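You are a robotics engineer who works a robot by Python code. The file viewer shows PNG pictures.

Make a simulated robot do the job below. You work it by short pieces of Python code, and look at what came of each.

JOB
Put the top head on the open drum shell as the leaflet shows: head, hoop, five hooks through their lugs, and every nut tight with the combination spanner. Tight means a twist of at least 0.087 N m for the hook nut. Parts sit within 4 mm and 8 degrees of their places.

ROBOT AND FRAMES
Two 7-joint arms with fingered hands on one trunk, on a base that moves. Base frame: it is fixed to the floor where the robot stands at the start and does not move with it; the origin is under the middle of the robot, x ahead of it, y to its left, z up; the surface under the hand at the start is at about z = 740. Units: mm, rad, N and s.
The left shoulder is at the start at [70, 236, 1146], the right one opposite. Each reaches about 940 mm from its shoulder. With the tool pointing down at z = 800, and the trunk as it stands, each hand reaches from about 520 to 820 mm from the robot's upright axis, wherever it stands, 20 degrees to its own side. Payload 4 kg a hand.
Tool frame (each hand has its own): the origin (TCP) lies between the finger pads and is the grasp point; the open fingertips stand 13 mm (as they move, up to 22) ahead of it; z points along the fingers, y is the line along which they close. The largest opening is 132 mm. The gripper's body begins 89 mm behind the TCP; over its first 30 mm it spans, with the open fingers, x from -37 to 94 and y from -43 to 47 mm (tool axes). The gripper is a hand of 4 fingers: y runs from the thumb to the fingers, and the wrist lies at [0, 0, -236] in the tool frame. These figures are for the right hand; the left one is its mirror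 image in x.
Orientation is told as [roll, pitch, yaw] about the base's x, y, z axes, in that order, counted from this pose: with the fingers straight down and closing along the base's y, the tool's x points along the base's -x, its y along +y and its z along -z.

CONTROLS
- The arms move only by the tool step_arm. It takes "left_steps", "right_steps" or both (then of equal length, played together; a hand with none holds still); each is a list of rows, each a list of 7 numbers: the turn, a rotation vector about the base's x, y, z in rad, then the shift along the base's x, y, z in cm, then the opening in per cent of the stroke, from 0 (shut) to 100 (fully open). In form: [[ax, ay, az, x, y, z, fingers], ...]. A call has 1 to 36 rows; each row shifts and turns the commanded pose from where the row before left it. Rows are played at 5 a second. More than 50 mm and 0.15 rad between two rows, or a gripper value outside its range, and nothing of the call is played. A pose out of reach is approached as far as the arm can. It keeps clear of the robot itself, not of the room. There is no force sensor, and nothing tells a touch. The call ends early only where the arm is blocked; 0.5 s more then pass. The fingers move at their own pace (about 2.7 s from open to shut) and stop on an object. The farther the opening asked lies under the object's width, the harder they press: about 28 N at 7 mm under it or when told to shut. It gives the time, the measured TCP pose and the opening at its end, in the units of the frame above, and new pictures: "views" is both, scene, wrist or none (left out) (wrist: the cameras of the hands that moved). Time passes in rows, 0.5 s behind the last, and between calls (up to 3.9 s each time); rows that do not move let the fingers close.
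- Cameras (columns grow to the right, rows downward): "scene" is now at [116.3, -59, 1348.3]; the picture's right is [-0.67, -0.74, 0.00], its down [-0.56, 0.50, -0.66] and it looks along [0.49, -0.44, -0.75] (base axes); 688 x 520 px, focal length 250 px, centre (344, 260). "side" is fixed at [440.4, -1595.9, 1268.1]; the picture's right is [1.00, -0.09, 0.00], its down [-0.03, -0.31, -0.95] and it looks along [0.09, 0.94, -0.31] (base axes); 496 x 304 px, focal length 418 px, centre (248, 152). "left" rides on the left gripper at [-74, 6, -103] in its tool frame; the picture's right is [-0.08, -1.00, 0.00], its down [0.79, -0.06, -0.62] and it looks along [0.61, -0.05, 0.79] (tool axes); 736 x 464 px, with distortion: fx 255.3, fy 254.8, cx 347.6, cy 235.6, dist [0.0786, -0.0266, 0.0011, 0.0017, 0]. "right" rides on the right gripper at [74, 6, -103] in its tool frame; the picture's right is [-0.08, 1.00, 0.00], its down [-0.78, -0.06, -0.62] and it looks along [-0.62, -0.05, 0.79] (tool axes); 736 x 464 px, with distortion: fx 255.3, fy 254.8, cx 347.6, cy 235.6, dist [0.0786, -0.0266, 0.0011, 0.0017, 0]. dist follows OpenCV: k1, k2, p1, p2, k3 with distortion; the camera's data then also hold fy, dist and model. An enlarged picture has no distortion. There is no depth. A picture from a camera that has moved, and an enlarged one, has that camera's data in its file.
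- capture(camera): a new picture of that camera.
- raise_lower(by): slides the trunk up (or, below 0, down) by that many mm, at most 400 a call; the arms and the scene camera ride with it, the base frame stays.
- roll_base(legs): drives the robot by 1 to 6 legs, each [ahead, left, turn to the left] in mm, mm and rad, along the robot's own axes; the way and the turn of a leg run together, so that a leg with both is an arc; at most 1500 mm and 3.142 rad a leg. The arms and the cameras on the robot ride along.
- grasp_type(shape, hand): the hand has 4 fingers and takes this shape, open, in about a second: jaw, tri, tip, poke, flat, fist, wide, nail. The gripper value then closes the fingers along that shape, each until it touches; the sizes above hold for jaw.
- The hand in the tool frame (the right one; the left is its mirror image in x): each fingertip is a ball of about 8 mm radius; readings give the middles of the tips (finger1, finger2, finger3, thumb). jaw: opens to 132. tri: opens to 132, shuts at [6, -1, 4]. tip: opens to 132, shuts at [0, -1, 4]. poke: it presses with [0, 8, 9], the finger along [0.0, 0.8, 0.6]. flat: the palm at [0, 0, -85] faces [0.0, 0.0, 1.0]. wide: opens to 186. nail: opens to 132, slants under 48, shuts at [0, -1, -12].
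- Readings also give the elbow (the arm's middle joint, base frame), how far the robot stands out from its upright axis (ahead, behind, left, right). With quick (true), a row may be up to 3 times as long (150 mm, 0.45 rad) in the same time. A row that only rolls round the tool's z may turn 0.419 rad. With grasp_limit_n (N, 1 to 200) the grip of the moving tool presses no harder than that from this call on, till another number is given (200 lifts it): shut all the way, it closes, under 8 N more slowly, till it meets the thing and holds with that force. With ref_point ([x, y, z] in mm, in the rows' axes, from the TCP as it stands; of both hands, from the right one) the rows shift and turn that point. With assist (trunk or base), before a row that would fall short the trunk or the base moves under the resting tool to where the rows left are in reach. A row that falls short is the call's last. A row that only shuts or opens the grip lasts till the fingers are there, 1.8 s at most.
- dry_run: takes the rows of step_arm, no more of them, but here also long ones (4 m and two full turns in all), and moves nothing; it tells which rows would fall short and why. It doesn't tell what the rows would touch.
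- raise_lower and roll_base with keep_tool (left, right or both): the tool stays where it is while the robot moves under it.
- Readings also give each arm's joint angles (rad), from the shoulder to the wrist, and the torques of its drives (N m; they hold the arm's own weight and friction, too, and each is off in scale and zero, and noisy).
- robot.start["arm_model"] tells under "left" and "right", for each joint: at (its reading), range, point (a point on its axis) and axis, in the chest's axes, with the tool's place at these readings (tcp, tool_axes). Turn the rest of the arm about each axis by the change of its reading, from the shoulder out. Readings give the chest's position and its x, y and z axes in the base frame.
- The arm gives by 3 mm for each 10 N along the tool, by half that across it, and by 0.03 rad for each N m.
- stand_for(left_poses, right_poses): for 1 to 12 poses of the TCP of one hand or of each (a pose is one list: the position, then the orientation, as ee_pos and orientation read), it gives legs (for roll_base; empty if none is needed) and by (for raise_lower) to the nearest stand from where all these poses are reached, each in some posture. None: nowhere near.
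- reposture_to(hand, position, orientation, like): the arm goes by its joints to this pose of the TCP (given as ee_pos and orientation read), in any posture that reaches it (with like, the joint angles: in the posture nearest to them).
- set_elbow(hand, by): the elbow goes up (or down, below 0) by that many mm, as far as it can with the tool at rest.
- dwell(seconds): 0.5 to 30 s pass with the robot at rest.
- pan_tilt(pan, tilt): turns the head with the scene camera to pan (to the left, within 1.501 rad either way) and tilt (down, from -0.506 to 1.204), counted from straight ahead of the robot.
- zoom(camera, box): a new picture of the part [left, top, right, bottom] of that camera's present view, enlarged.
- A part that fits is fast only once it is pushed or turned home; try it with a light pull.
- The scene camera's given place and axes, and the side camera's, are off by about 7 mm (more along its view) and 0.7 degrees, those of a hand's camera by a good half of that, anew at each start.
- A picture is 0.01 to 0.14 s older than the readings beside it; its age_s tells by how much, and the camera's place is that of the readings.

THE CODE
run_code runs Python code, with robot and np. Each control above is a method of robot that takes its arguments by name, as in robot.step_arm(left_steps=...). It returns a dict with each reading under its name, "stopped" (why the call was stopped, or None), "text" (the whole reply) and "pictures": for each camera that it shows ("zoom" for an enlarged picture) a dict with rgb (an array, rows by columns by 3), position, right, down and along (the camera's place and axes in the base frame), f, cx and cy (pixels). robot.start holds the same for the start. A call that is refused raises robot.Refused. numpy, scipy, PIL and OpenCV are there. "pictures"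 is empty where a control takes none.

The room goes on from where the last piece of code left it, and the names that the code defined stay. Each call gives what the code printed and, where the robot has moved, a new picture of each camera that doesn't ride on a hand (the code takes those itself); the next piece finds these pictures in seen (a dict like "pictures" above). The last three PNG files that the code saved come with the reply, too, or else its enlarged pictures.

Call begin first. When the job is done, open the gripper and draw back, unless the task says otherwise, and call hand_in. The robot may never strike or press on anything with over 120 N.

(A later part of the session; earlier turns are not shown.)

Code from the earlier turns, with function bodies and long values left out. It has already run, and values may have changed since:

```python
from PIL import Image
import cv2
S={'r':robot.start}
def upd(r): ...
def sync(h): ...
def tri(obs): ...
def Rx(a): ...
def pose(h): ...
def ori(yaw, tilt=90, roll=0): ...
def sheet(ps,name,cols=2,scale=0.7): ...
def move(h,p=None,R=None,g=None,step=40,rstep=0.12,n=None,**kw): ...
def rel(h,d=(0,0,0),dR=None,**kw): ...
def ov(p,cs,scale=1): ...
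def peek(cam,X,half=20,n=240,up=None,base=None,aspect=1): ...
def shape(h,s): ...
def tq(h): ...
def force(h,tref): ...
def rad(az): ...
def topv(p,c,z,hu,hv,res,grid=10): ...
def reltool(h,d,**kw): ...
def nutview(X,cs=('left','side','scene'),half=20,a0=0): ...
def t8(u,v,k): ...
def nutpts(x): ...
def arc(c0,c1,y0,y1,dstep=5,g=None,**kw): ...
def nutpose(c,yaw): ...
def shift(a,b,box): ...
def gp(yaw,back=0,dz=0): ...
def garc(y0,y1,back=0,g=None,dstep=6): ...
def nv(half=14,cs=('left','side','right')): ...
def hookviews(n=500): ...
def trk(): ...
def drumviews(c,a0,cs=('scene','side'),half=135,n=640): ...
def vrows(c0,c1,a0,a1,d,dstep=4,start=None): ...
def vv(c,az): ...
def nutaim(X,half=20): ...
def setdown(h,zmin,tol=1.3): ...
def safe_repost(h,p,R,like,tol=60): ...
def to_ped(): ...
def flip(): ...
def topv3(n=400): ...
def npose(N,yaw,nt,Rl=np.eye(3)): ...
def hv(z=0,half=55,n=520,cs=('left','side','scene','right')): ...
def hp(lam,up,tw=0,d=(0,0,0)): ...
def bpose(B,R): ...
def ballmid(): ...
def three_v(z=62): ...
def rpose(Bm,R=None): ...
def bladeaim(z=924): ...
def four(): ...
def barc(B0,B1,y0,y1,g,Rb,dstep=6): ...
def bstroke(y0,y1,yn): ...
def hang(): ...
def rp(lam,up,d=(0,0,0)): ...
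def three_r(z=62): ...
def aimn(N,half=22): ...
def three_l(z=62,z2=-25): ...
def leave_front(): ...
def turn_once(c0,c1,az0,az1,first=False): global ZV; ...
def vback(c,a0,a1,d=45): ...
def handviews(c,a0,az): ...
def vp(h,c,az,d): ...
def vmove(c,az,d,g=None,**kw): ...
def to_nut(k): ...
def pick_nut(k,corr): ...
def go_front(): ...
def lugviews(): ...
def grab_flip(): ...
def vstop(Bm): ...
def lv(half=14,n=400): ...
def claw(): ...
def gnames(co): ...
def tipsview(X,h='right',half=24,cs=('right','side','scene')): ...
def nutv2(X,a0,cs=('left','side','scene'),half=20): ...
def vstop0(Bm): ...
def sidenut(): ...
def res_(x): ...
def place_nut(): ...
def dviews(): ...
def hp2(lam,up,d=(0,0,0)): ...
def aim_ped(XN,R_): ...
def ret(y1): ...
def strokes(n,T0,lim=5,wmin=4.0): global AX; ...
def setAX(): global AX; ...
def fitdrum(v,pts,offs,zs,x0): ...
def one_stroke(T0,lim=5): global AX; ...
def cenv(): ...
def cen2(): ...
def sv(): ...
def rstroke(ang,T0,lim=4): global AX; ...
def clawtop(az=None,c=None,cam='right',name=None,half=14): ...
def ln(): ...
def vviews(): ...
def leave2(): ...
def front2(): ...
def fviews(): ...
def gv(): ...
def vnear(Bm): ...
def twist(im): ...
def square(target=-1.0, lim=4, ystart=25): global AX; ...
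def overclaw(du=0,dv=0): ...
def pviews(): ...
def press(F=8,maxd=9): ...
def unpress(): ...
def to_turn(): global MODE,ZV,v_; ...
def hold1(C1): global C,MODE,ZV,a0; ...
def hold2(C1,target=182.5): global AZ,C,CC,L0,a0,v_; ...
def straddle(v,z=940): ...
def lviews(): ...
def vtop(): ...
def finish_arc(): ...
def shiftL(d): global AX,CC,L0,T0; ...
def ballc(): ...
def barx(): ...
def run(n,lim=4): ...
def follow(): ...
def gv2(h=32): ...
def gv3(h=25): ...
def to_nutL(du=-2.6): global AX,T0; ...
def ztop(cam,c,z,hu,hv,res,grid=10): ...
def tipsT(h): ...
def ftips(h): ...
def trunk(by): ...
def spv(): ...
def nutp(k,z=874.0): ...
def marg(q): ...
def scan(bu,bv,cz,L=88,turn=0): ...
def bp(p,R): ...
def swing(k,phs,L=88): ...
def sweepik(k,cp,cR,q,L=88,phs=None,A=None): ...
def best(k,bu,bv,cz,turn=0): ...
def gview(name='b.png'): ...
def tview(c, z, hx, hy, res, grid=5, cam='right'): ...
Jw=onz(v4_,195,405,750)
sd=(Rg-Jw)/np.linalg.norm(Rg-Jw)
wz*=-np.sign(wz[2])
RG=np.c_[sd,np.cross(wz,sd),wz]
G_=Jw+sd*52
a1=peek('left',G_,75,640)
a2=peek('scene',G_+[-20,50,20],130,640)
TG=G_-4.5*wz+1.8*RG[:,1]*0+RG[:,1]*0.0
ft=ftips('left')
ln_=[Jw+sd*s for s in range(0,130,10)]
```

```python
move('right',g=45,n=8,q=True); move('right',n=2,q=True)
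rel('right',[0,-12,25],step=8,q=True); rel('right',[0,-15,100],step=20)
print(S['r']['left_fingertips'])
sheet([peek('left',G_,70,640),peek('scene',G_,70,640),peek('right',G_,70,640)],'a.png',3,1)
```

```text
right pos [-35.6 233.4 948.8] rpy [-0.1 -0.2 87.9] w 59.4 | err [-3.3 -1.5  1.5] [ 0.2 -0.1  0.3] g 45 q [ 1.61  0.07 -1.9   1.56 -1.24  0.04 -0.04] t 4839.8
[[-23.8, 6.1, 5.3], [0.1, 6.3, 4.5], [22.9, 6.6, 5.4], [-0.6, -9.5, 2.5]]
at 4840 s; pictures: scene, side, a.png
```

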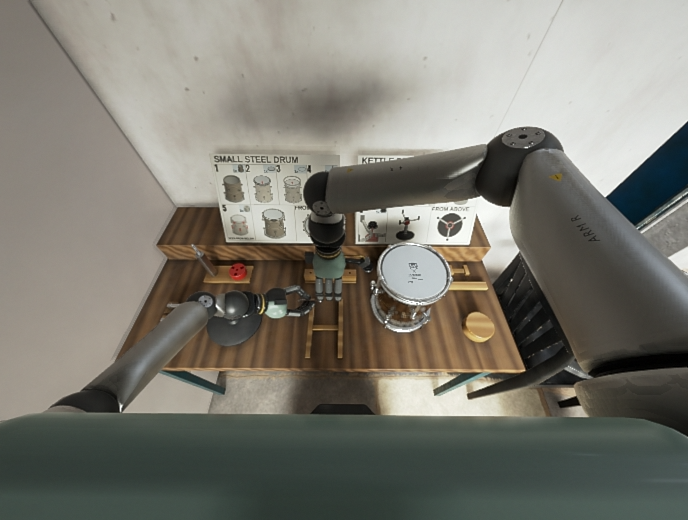

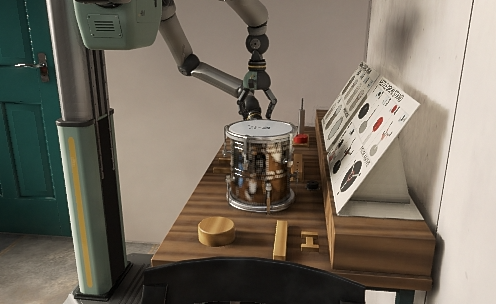

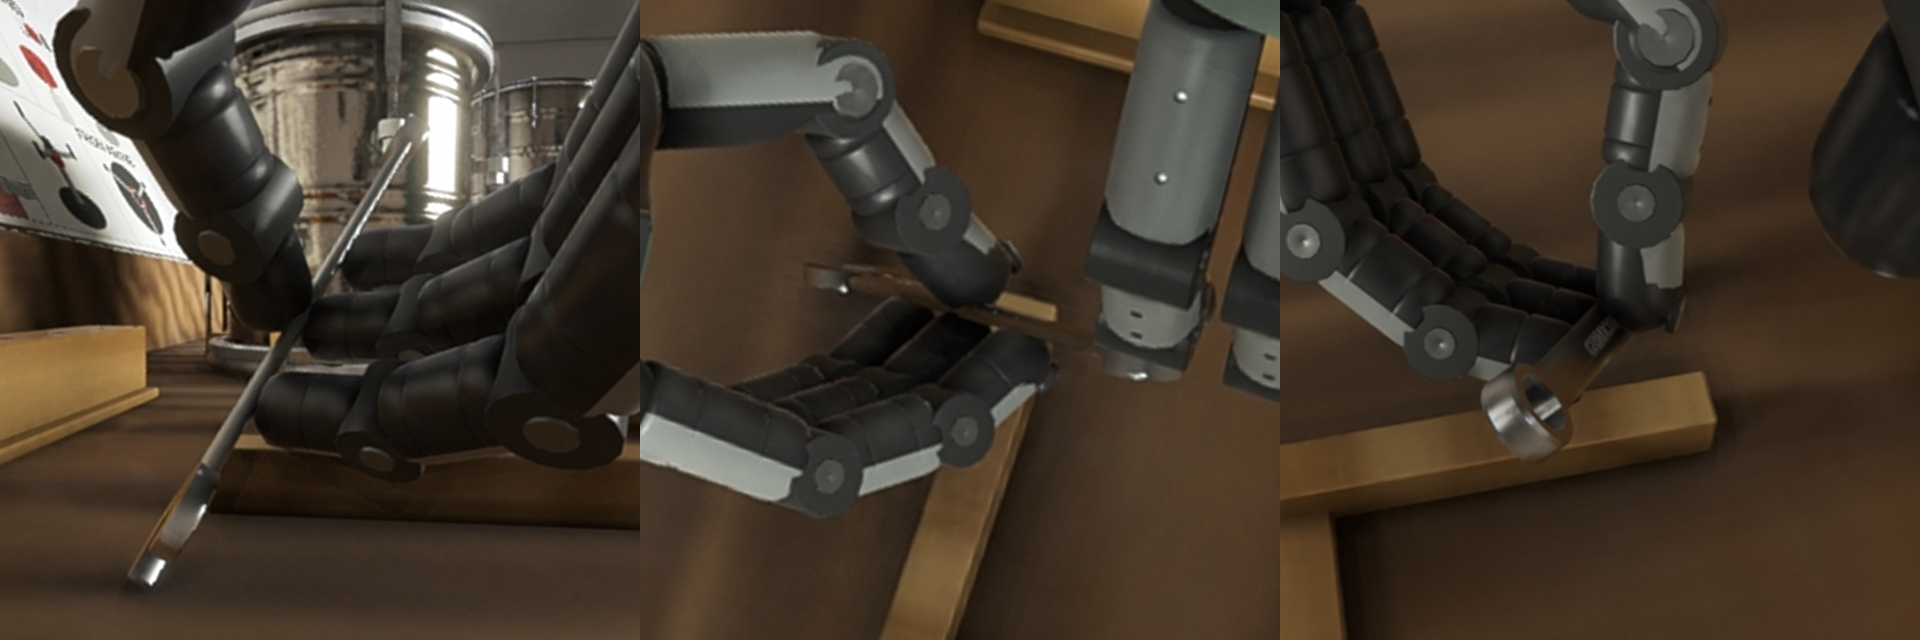

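```python
move('right',[-10,215,1040],step=25,q=True); move('right',[20,40,1050],step=30)
sync('left'); rel('left',[-4,8,14],step=5,q=True); rel('left',[-15,0,50],step=15,q=True)
zt=np.array([np.sin(np.radians(38)),0,-np.cos(np.radians(38))]); xt=np.array([0,-1.,0]); RPD=np.c_[xt,np.cross(zt,xt),zt]
move('left',[-35,270,830],RPD,step=15,rstep=0.08)
move('left',[-30,265,790],step=12)
print(S['r']['left_fingertips'])
p_,R_=pose('left'); c_=p_+R_@[8,0,4.5]
sheet([peek('left',c_,75,640),peek('scene',c_,75,640),peek('right',c_,75,640)],'a.png',3,1)
```

```text
right pos [  18.4   38.3 1050.9] rpy [-0.1 -0.2 87.9] w 59.4 | err [-1.6 -1.7  0.9] [ 0.2 -0.1  0.3] g 45 q [ 1.94  0.52 -2.07  1.77 -1.2   0.25 -0.31] t 4842.7
left pos [-34.9 271.7 828.5] rpy [-37.5   0.2  89.8] w 0.0 | err [ 0.1  1.7 -1.5] [-0.2  0.5 -0.2] g 0 q [ 0.37  0.55 -1.34  1.9   0.55 -1.26 -2.3 ] t 4847.8
left pos [-29.2 266.6 789.4] rpy [-37.5   0.3  89.9] w 0.0 | err [ 0.8  1.6 -0.6] [-0.3  0.5 -0.1] g 0 q [ 0.34  0.5  -1.32  1.77  0.5  -1.16 -2.26] t 4849.0
[[-23.8, 6.1, 5.3], [0.1, 6.3, 4.5], [22.9, 6.6, 5.4], [-0.6, -9.5, 2.5]]
at 4849 s; pictures: scene, side, a.png
```

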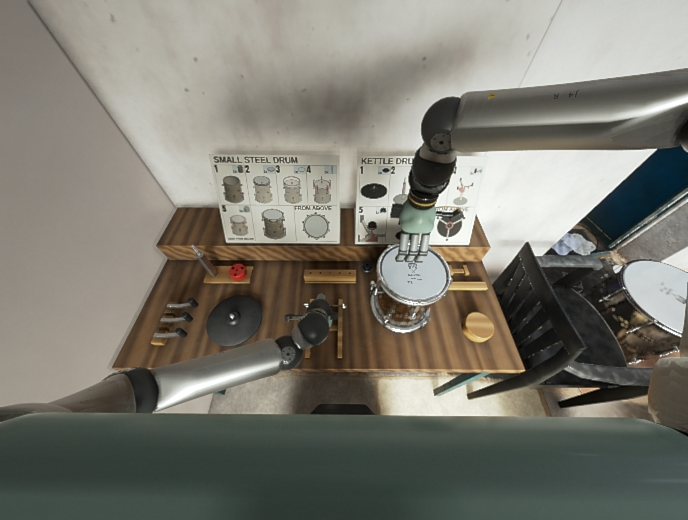

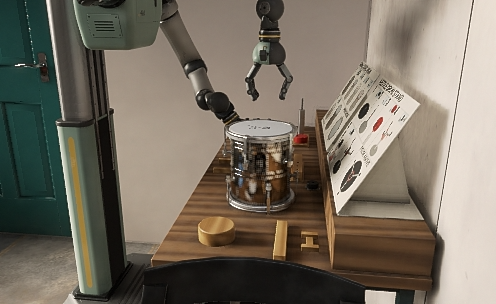

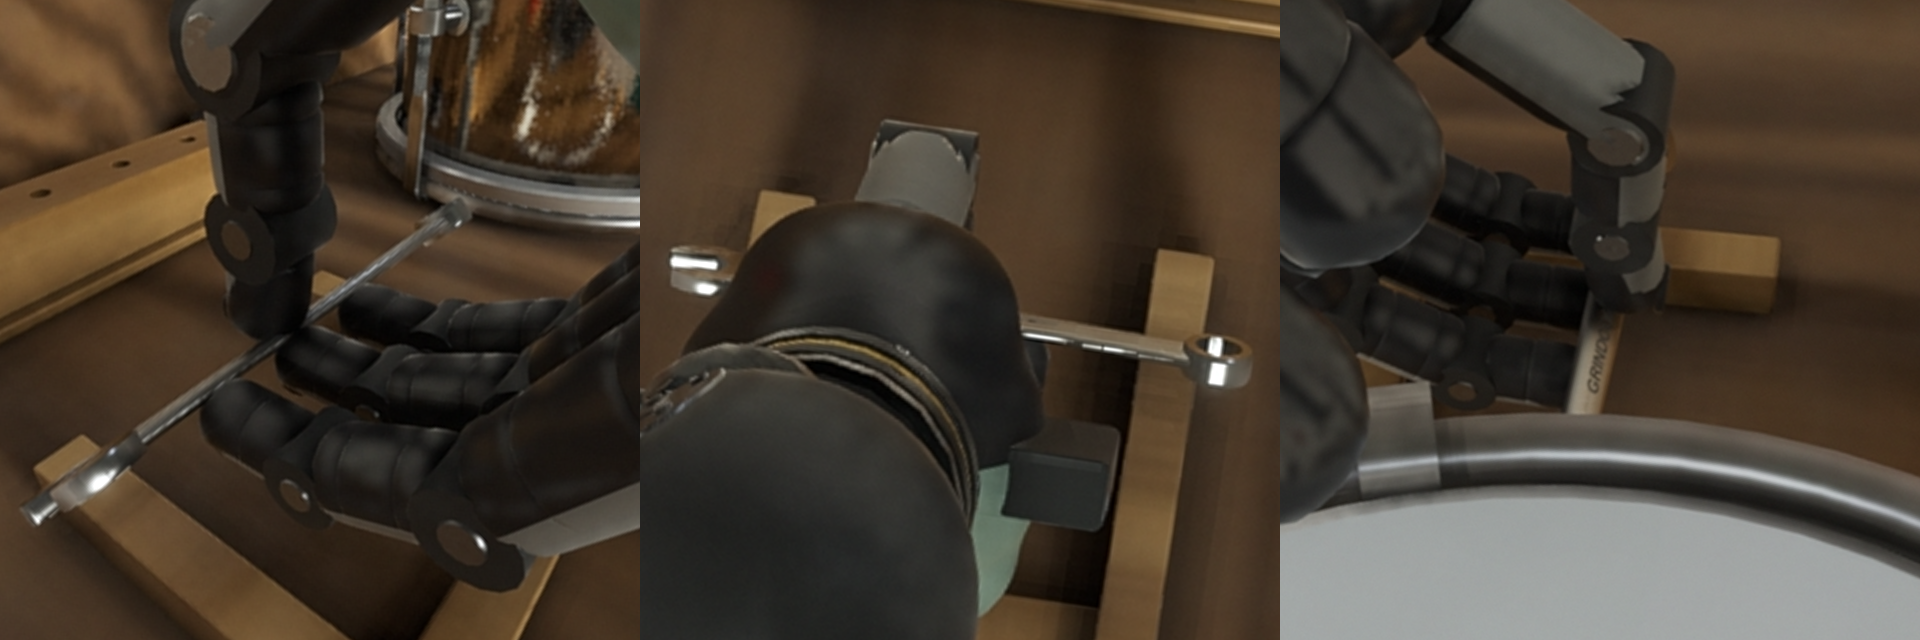

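```python
w1=peek('left',c_,75,640); w2=peek('scene',c_,75,640)
for a_,b_ in [((455,212),(579,358)),((35,511),(32,270))]:
    X_,e_=tri([(w1,*a_),(w2,*b_)]); print(X_.round(1),e_.round(1),(R_.T@(X_-p_)).round(1))
Image.fromarray(ztop('left',[-35,258],755.5,60,75,0.15)).save('a.png'); print(ftips('left').round(1))
```

```text
[-28.6 197.1 790.7] [0.4 0.4] [69.4 -1.2 -0.3]
[-25.1 328.2 787.5] [1.3 1.3] [-61.7  -2.2   3.7]
[[-30.8 290.3 781.4]
 [-31.5 266.4 782. ]
 [-31.2 243.6 781.2]
 [-20.1 267.2 793.2]]
at 4849 s; pictures: a.png
```

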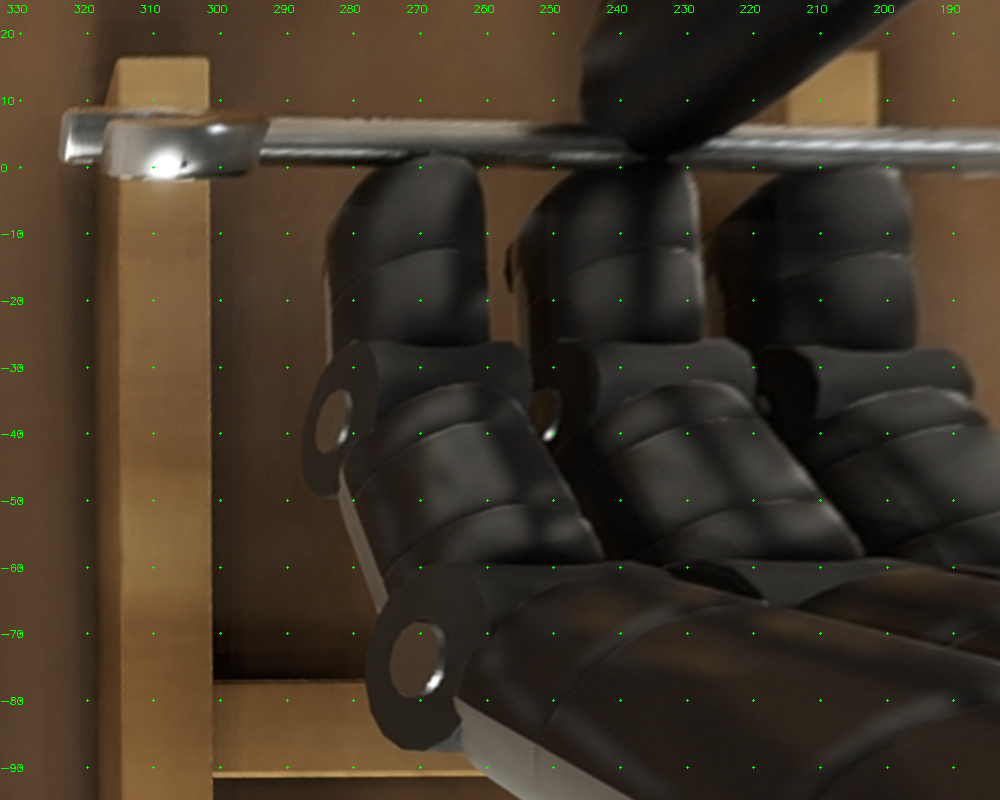

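```python
move('left',[-30,263,771],Rx(4)@RPD,step=5)
t1_=tq('left')
for i in range(8):
    rel('left',[0,0,-1],n=1,q=True); f_=force('left',t1_); print(pose('left')[0].round(1),f_.round(1))
    if f_[2]>1.5: break
p_,R_=pose('left'); c_=p_+R_@[8,0,4.5]
sheet([peek('left',c_,75,640),peek('scene',c_,75,640),peek('left',p_+R_@[-50,0,4.5],30,640)],'a.png',3,1)
```

```text
left pos [-29.8 264.  770.1] rpy [-37.7  -3.9  90. ] w 0.0 | err [ 0.2  1.  -0.9] [-0.1  0.3  0. ] g 0 q [ 0.39  0.45 -1.42  1.68  0.6  -1.19 -2.31] t 4850.2
[-30.1 264.3 769. ] [ 0.5  0.5 -0.2]
[-29.4 263.6 768.1] [ 1.9 -0.2 -2.4]
[-30.9 262.6 766.8] [ 0.6 -0.3 -1.4]
[-30.7 263.8 765.9] [ 0.5 -0.7  1.3]
[-30.6 263.9 765.5] [ 0.3 -2.1  3.1]
at 4854 s; pictures: scene, side, a.png
```

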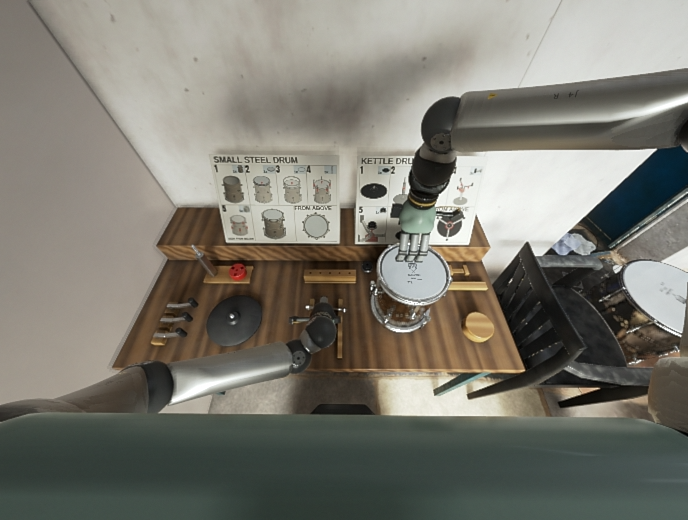

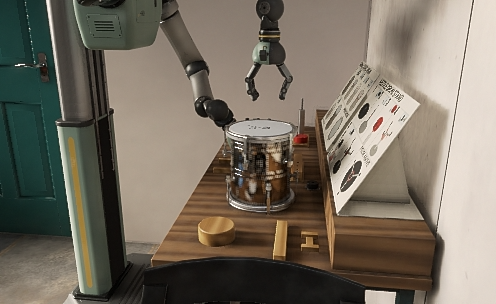

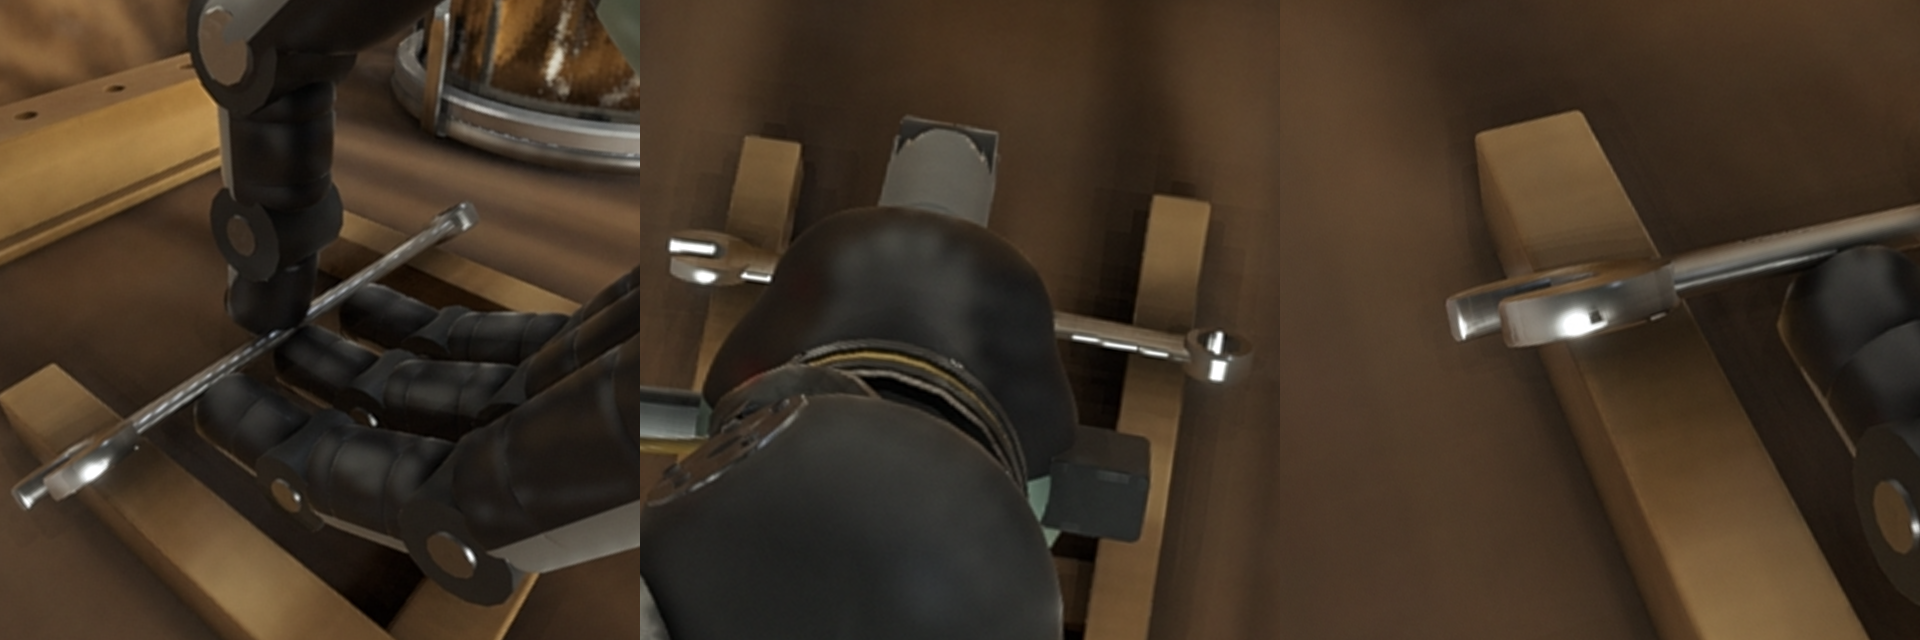

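```python
rel('left',[0,0,1],n=1,q=True)
rel('left',[-2,0,4],g=10,n=6,q=True); rel('left',[-4,0,5],g=20,n=6,q=True)
im1=peek('left',[-30,262,760],70,640)
rel('left',[-12,0,6],g=24,n=5,q=True); im2=peek('left',[-30,262,760],70,640)
rel('left',[-25,0,40],step=10)
sheet([im1,im2,peek('left',[-30,262,760],70,640)],'a.png',3,1)
```

```text
left pos [-71.8 264.3 820.6] rpy [-37.6  -4.   89.9] w 31.3 | err [ 1.2  1.3 -1.4] [-0.   0.4 -0. ] g 24 q [ 0.61  0.5  -1.77  1.89  0.92 -1.39 -2.34] t 4860.8
at 4861 s; pictures: scene, side, a.png
```

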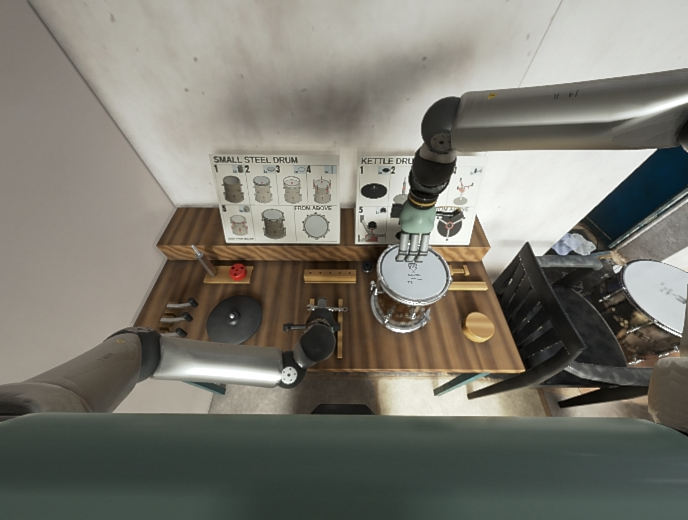

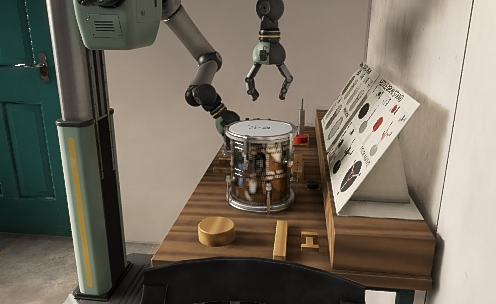

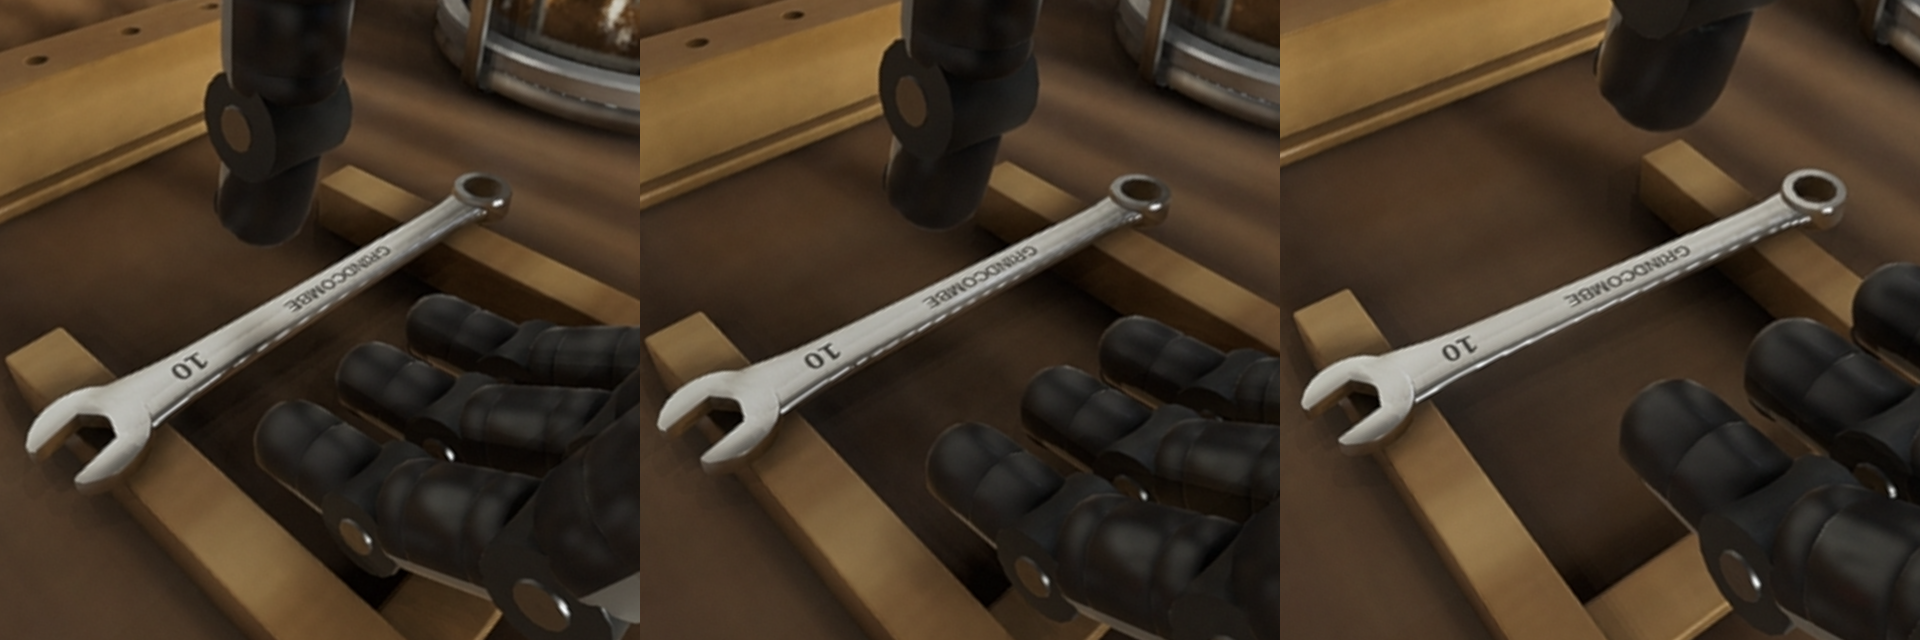

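```python
move('left',[-90,290,880],step=20)
pk=peek('scene',[-50,520,760],130,640); sheet([topv(pk,[-50,520],750,130,130,0.4,20),pk],'a.png',2,1)
```

```text
left pos [-90.3 291.1 879.2] rpy [-37.8  -3.8  89.9] w 31.3 | err [-0.3  1.1 -0.8] [-0.2  0.2 -0.1] g 24 q [ 0.92  0.55 -2.1   2.12  1.06 -1.56 -2.23] t 4862.5
at 4863 s; pictures: scene, side, a.png
```

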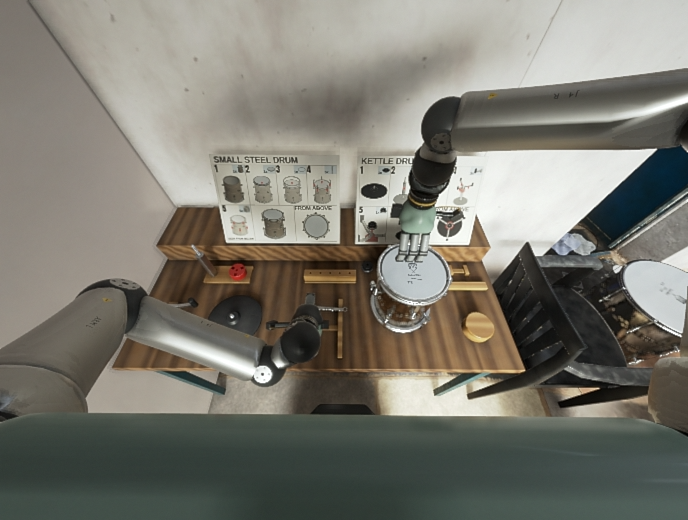

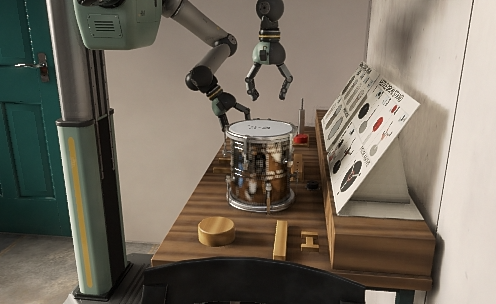

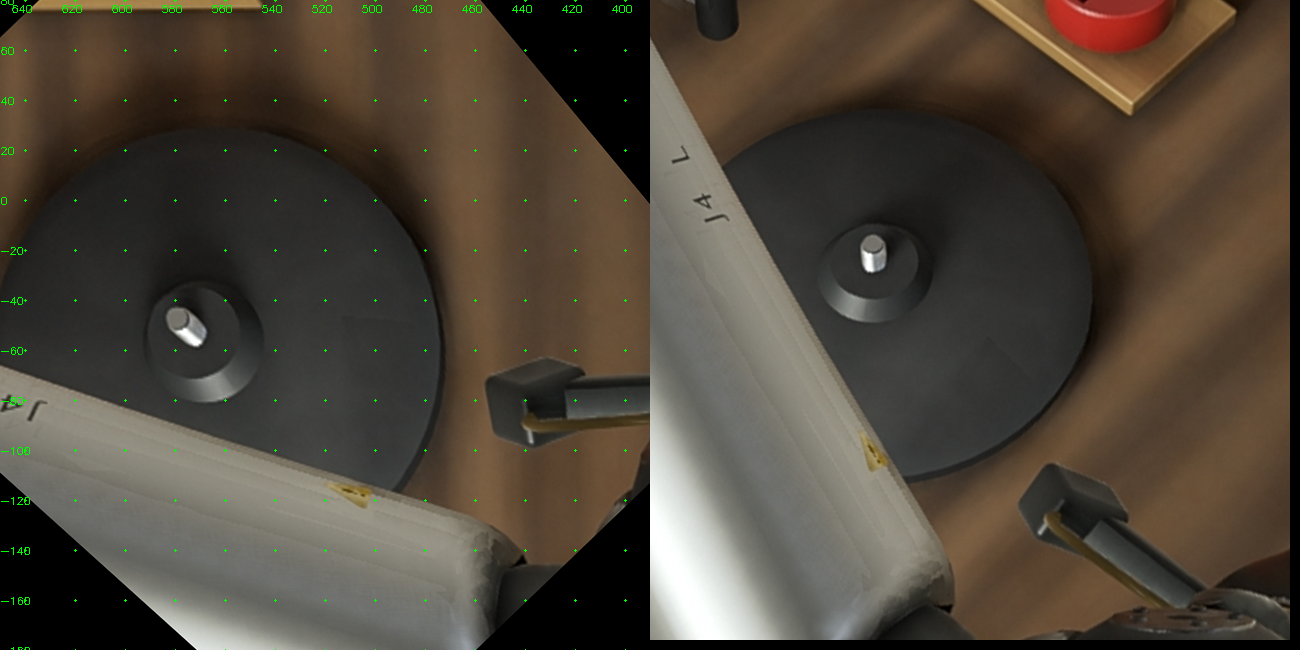

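```python
def Rview(az,down):
    # left hand with its camera underneath, fingers pointing to azimuth az, 'down' degrees below level
    d=np.radians(down); z_=rad(az)*np.cos(d)+[0,0,-np.sin(d)]; x_=rad(az)*np.sin(d)+[0,0,np.cos(d)]; return np.c_[x_,np.cross(z_,x_),z_]
move('left',[-30,370,880],Rview(270,30),g=70,step=20,rstep=0.1)
move('left',[-20,366,814],step=15)
move('right',[-10,215,1040],ori(88,90,0),g=20,step=30,q=True); move('right',[-30,250,900],step=25,q=True); move('right',[-30,250,795],step=15)
Image.fromarray(ztop('right',[-30,255],759.5,30,80,0.11)).save('b.png')
sheet([peek('left',[-30,250,772],32,700),peek('left',[-30,310,760],16,700)],'a.png',2,1)
```

```text
left pos [-30.9 371.9 880.4] rpy [ 0.8 60.4 90.4] w 90.5 | err [-0.9  1.9  0.4] [-0.4  0.4 -0.3] g 70 q [ 0.51  0.8  -0.74  1.32 -1.2   0.44 -1.46] t 4867.3
left pos [-19.3 367.2 813. ] rpy [ 0.7 60.3 90.1] w 90.5 | err [ 0.7  1.2 -1. ] [-0.3  0.3 -0.5] g 70 q [ 0.61  0.67 -0.9   0.99 -1.18  0.51 -1.65] t 4868.7
right pos [-34.2 247.7 796.4] rpy [ 0.1  0.1 88.3] w 26.9 | err [-4.2 -2.3  1.4] [-0.1  0.1  0.3] g 20 q [ 1.41 -0.12 -2.21  1.23 -0.94  0.04 -0.13] t 4874.1
at 4874 s; pictures: scene, side, b.png, a.png
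```

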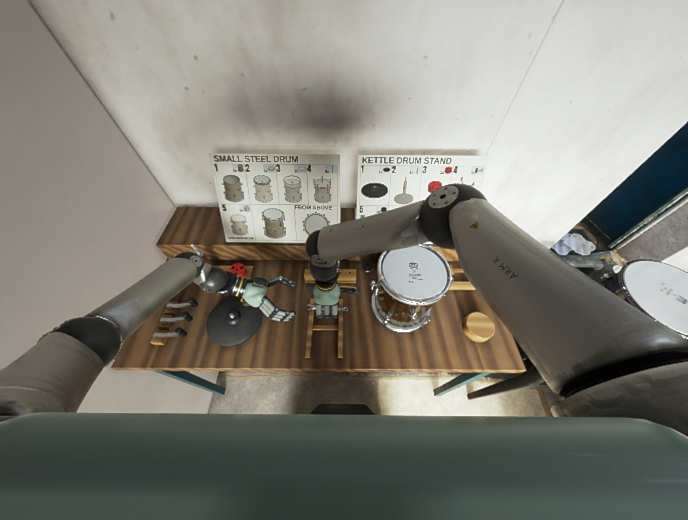

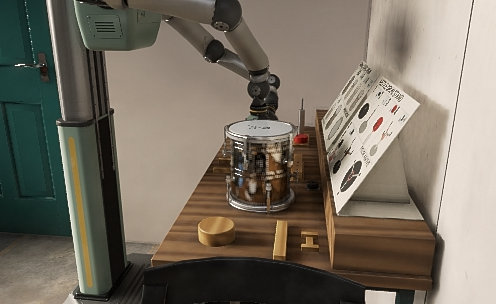

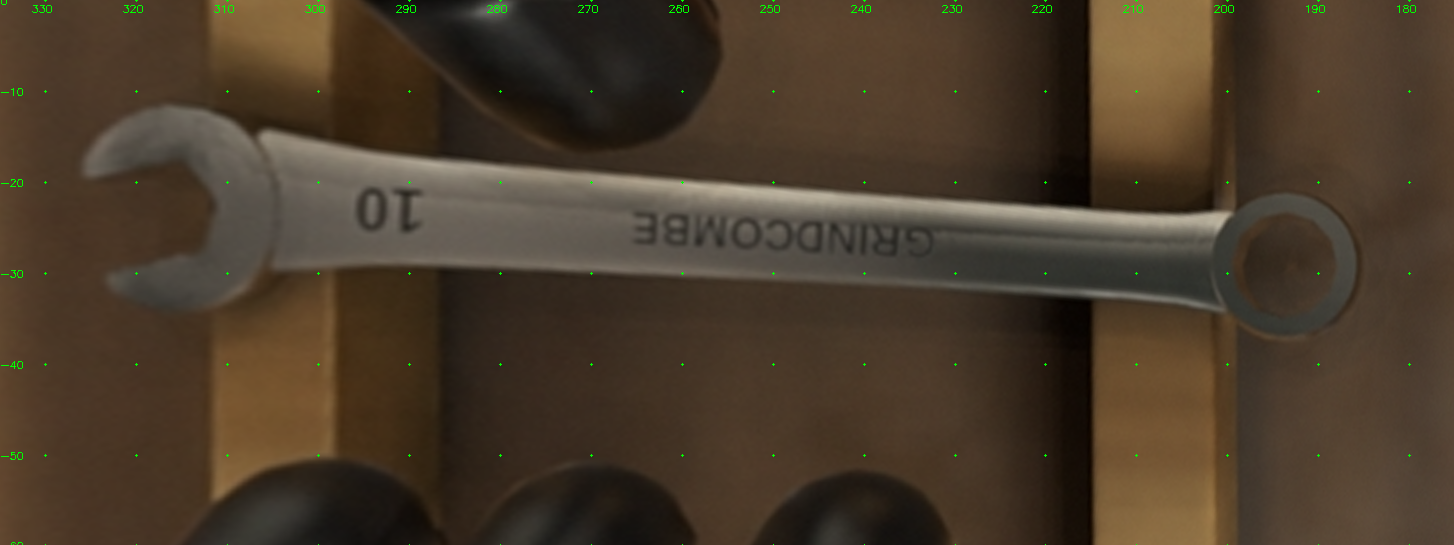

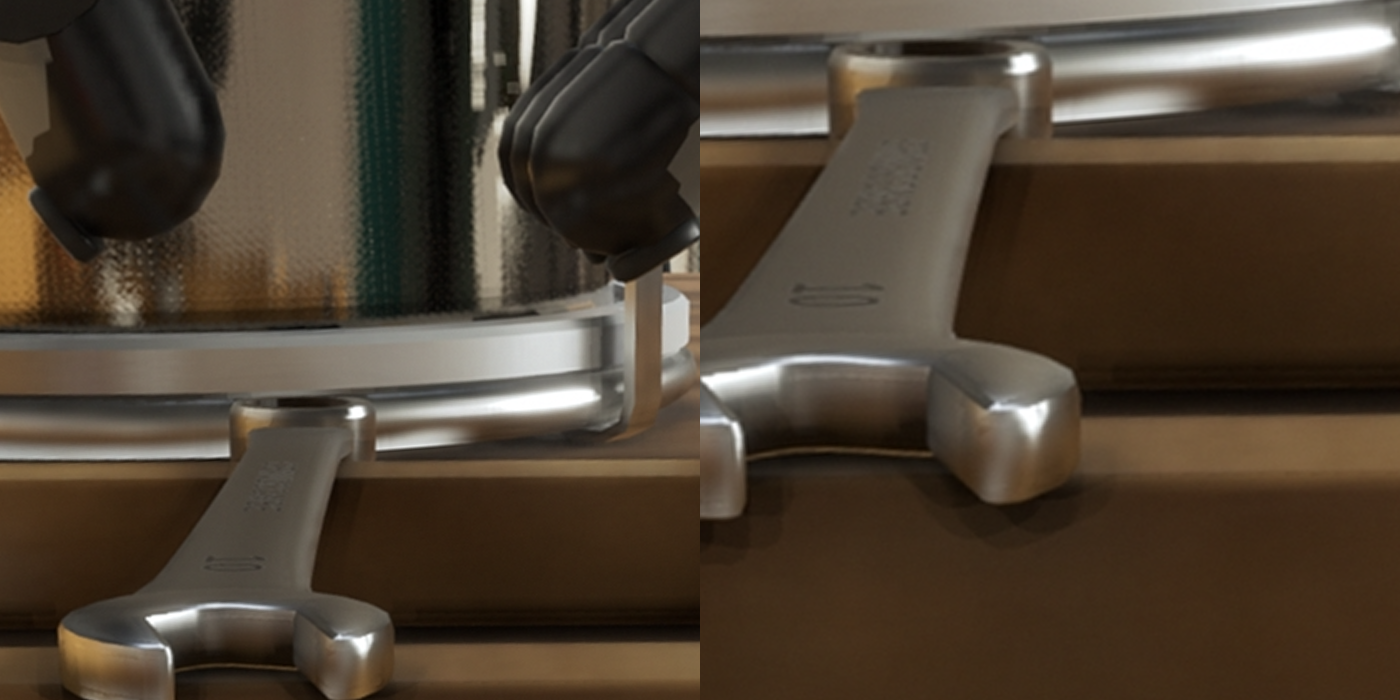

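```python
sync('right'); move('right',[-27.2,248.3,775],ori(87,90,0),g=13,step=8,q=True); move('right',[-27.2,248.3,764],step=4)
print(ftips('right').round(1))
def lv(half=20,n=900):
    p_,R_=pose('right'); return peek('left',p_+R_@[0,-1,4.5],half,n)
sheet([lv(),cv2.resize(tview([0,0],3,35,35,0.08),(900,900))],'a.png',2,1)
```

```text
right pos [-25.3 248.4 763. ] rpy [-0.2 -0.1 86.8] w 17.5 | err [ 1.9  0.1 -1. ] [ 0.1 -0.2 -0.2] g 13 q [ 1.34 -0.15 -2.24  1.1  -0.9   0.05 -0.16] t 4876.3
[[-44.2 226.2 756.6]
 [-42.3 249.4 757.8]
 [-40.1 271.5 757.6]
 [ -7.4 248.2 760. ]]
at 4876 s; pictures: scene, side, a.png
```

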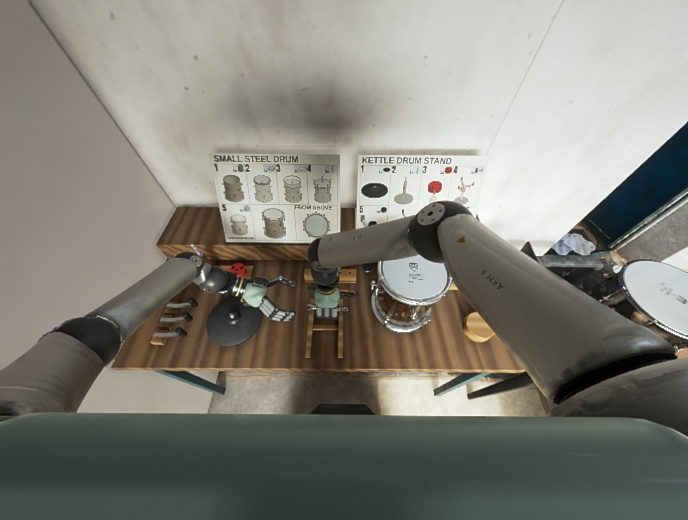

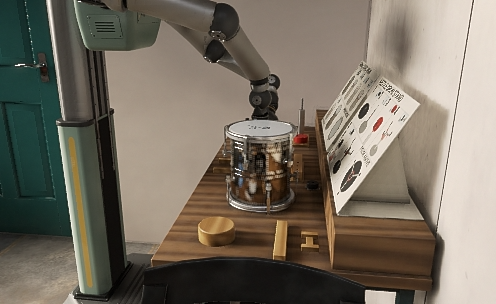

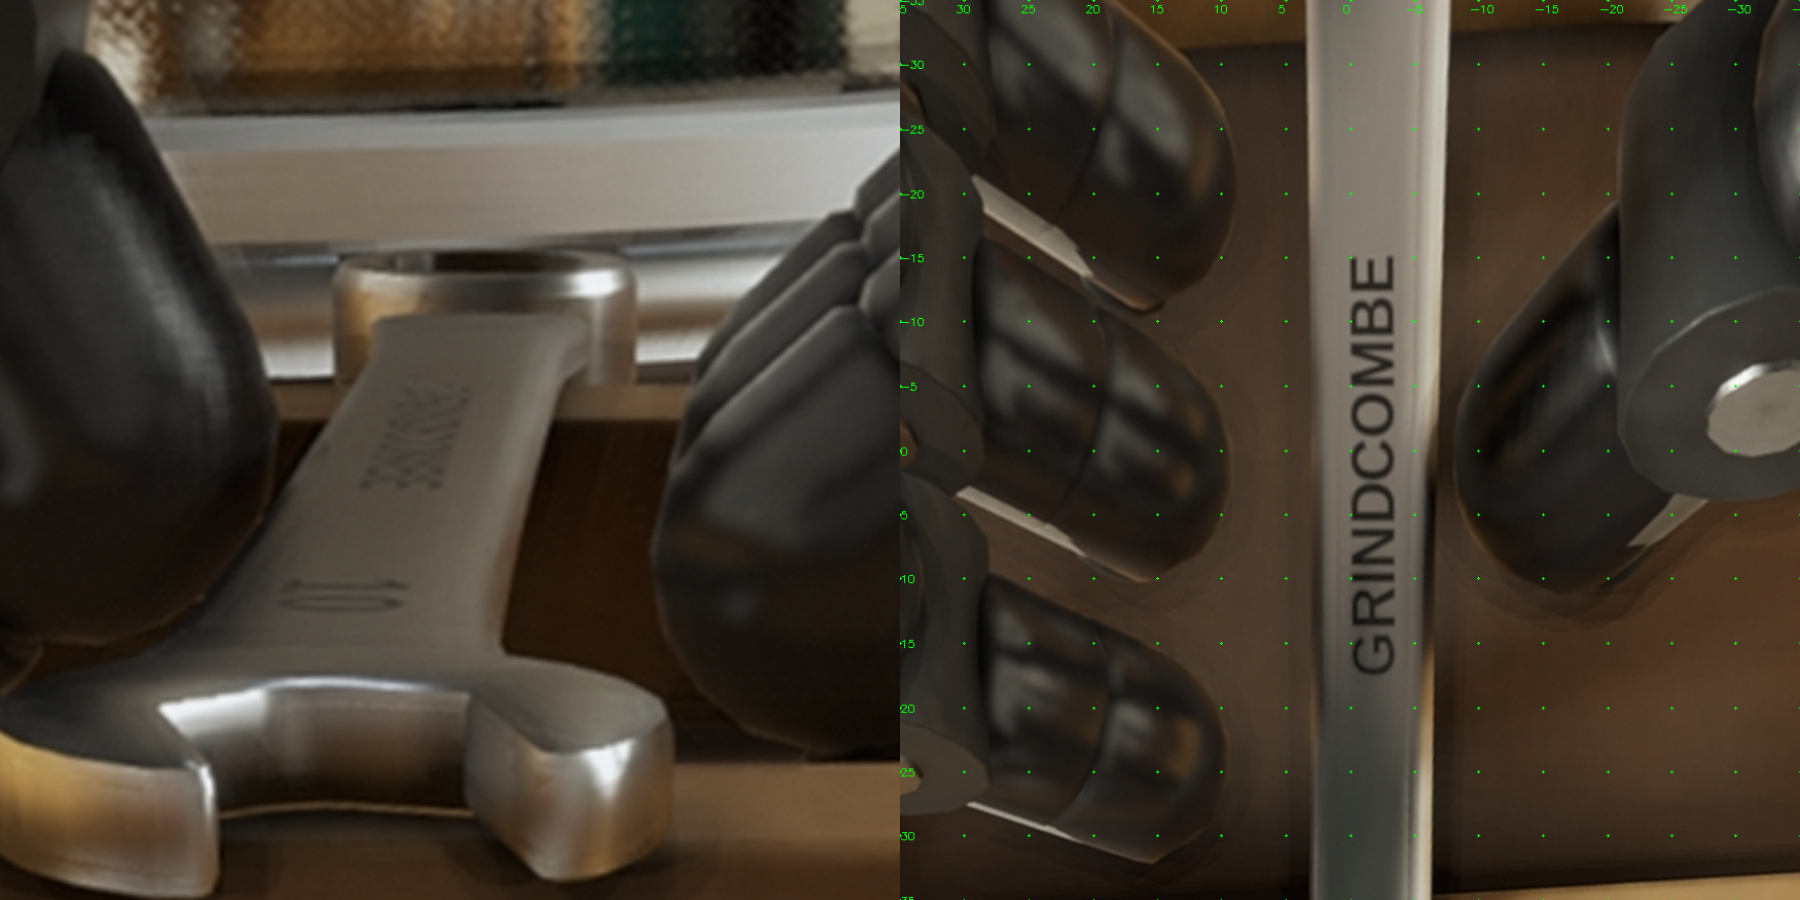

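```python
move('right',g=0,n=6,q=True,grasp_limit_n=8); move('right',n=4)
i0=lv(20,600); t0i=tview([-40,0],3,45,22,0.09)
rel('right',[0,0,4],step=2); print(S['r']['right_fingertips'])
i1=lv(20,600); t1i=tview([-40,0],3,45,22,0.09)
upd(robot.dwell(seconds=20)); print(S['r']['right_fingertips'])
i2=lv(20,600); t2i=tview([-40,0],3,45,22,0.09)
sheet([i0,i1,i2],'a.png',3,1); sheet([t0i,t1i,t2i],'b.png',3,1)
```

```text
right pos [-25.3 248.2 763.2] rpy [-0.2 -0.1 86.8] w 6.9 | err [ 1.9 -0.1 -0.8] [ 0.1 -0.2 -0.2] g 0 q [ 1.34 -0.15 -2.24  1.11 -0.9   0.05 -0.16] t 4878.9
right pos [-26.9 248.3 768.1] rpy [-0.2 -0.1 86.8] w 6.8 | err [0.3 0.  0.1] [ 0.1 -0.2 -0.2] g 0 q [ 1.34 -0.14 -2.23  1.12 -0.9   0.04 -0.15] t 4879.6
[[23.4, 10.7, 4.7], [0.0, 11.1, 5.3], [-22.0, 9.9, 5.2], [0.8, -15.0, 2.8]]
[[23.4, 10.7, 4.7], [-1.3, 10.2, 5.3], [-22.5, 8.2, 4.9], [-0.1, -15.1, 4.3]]
at 4900 s; pictures: scene, side, a.png, b.png
```

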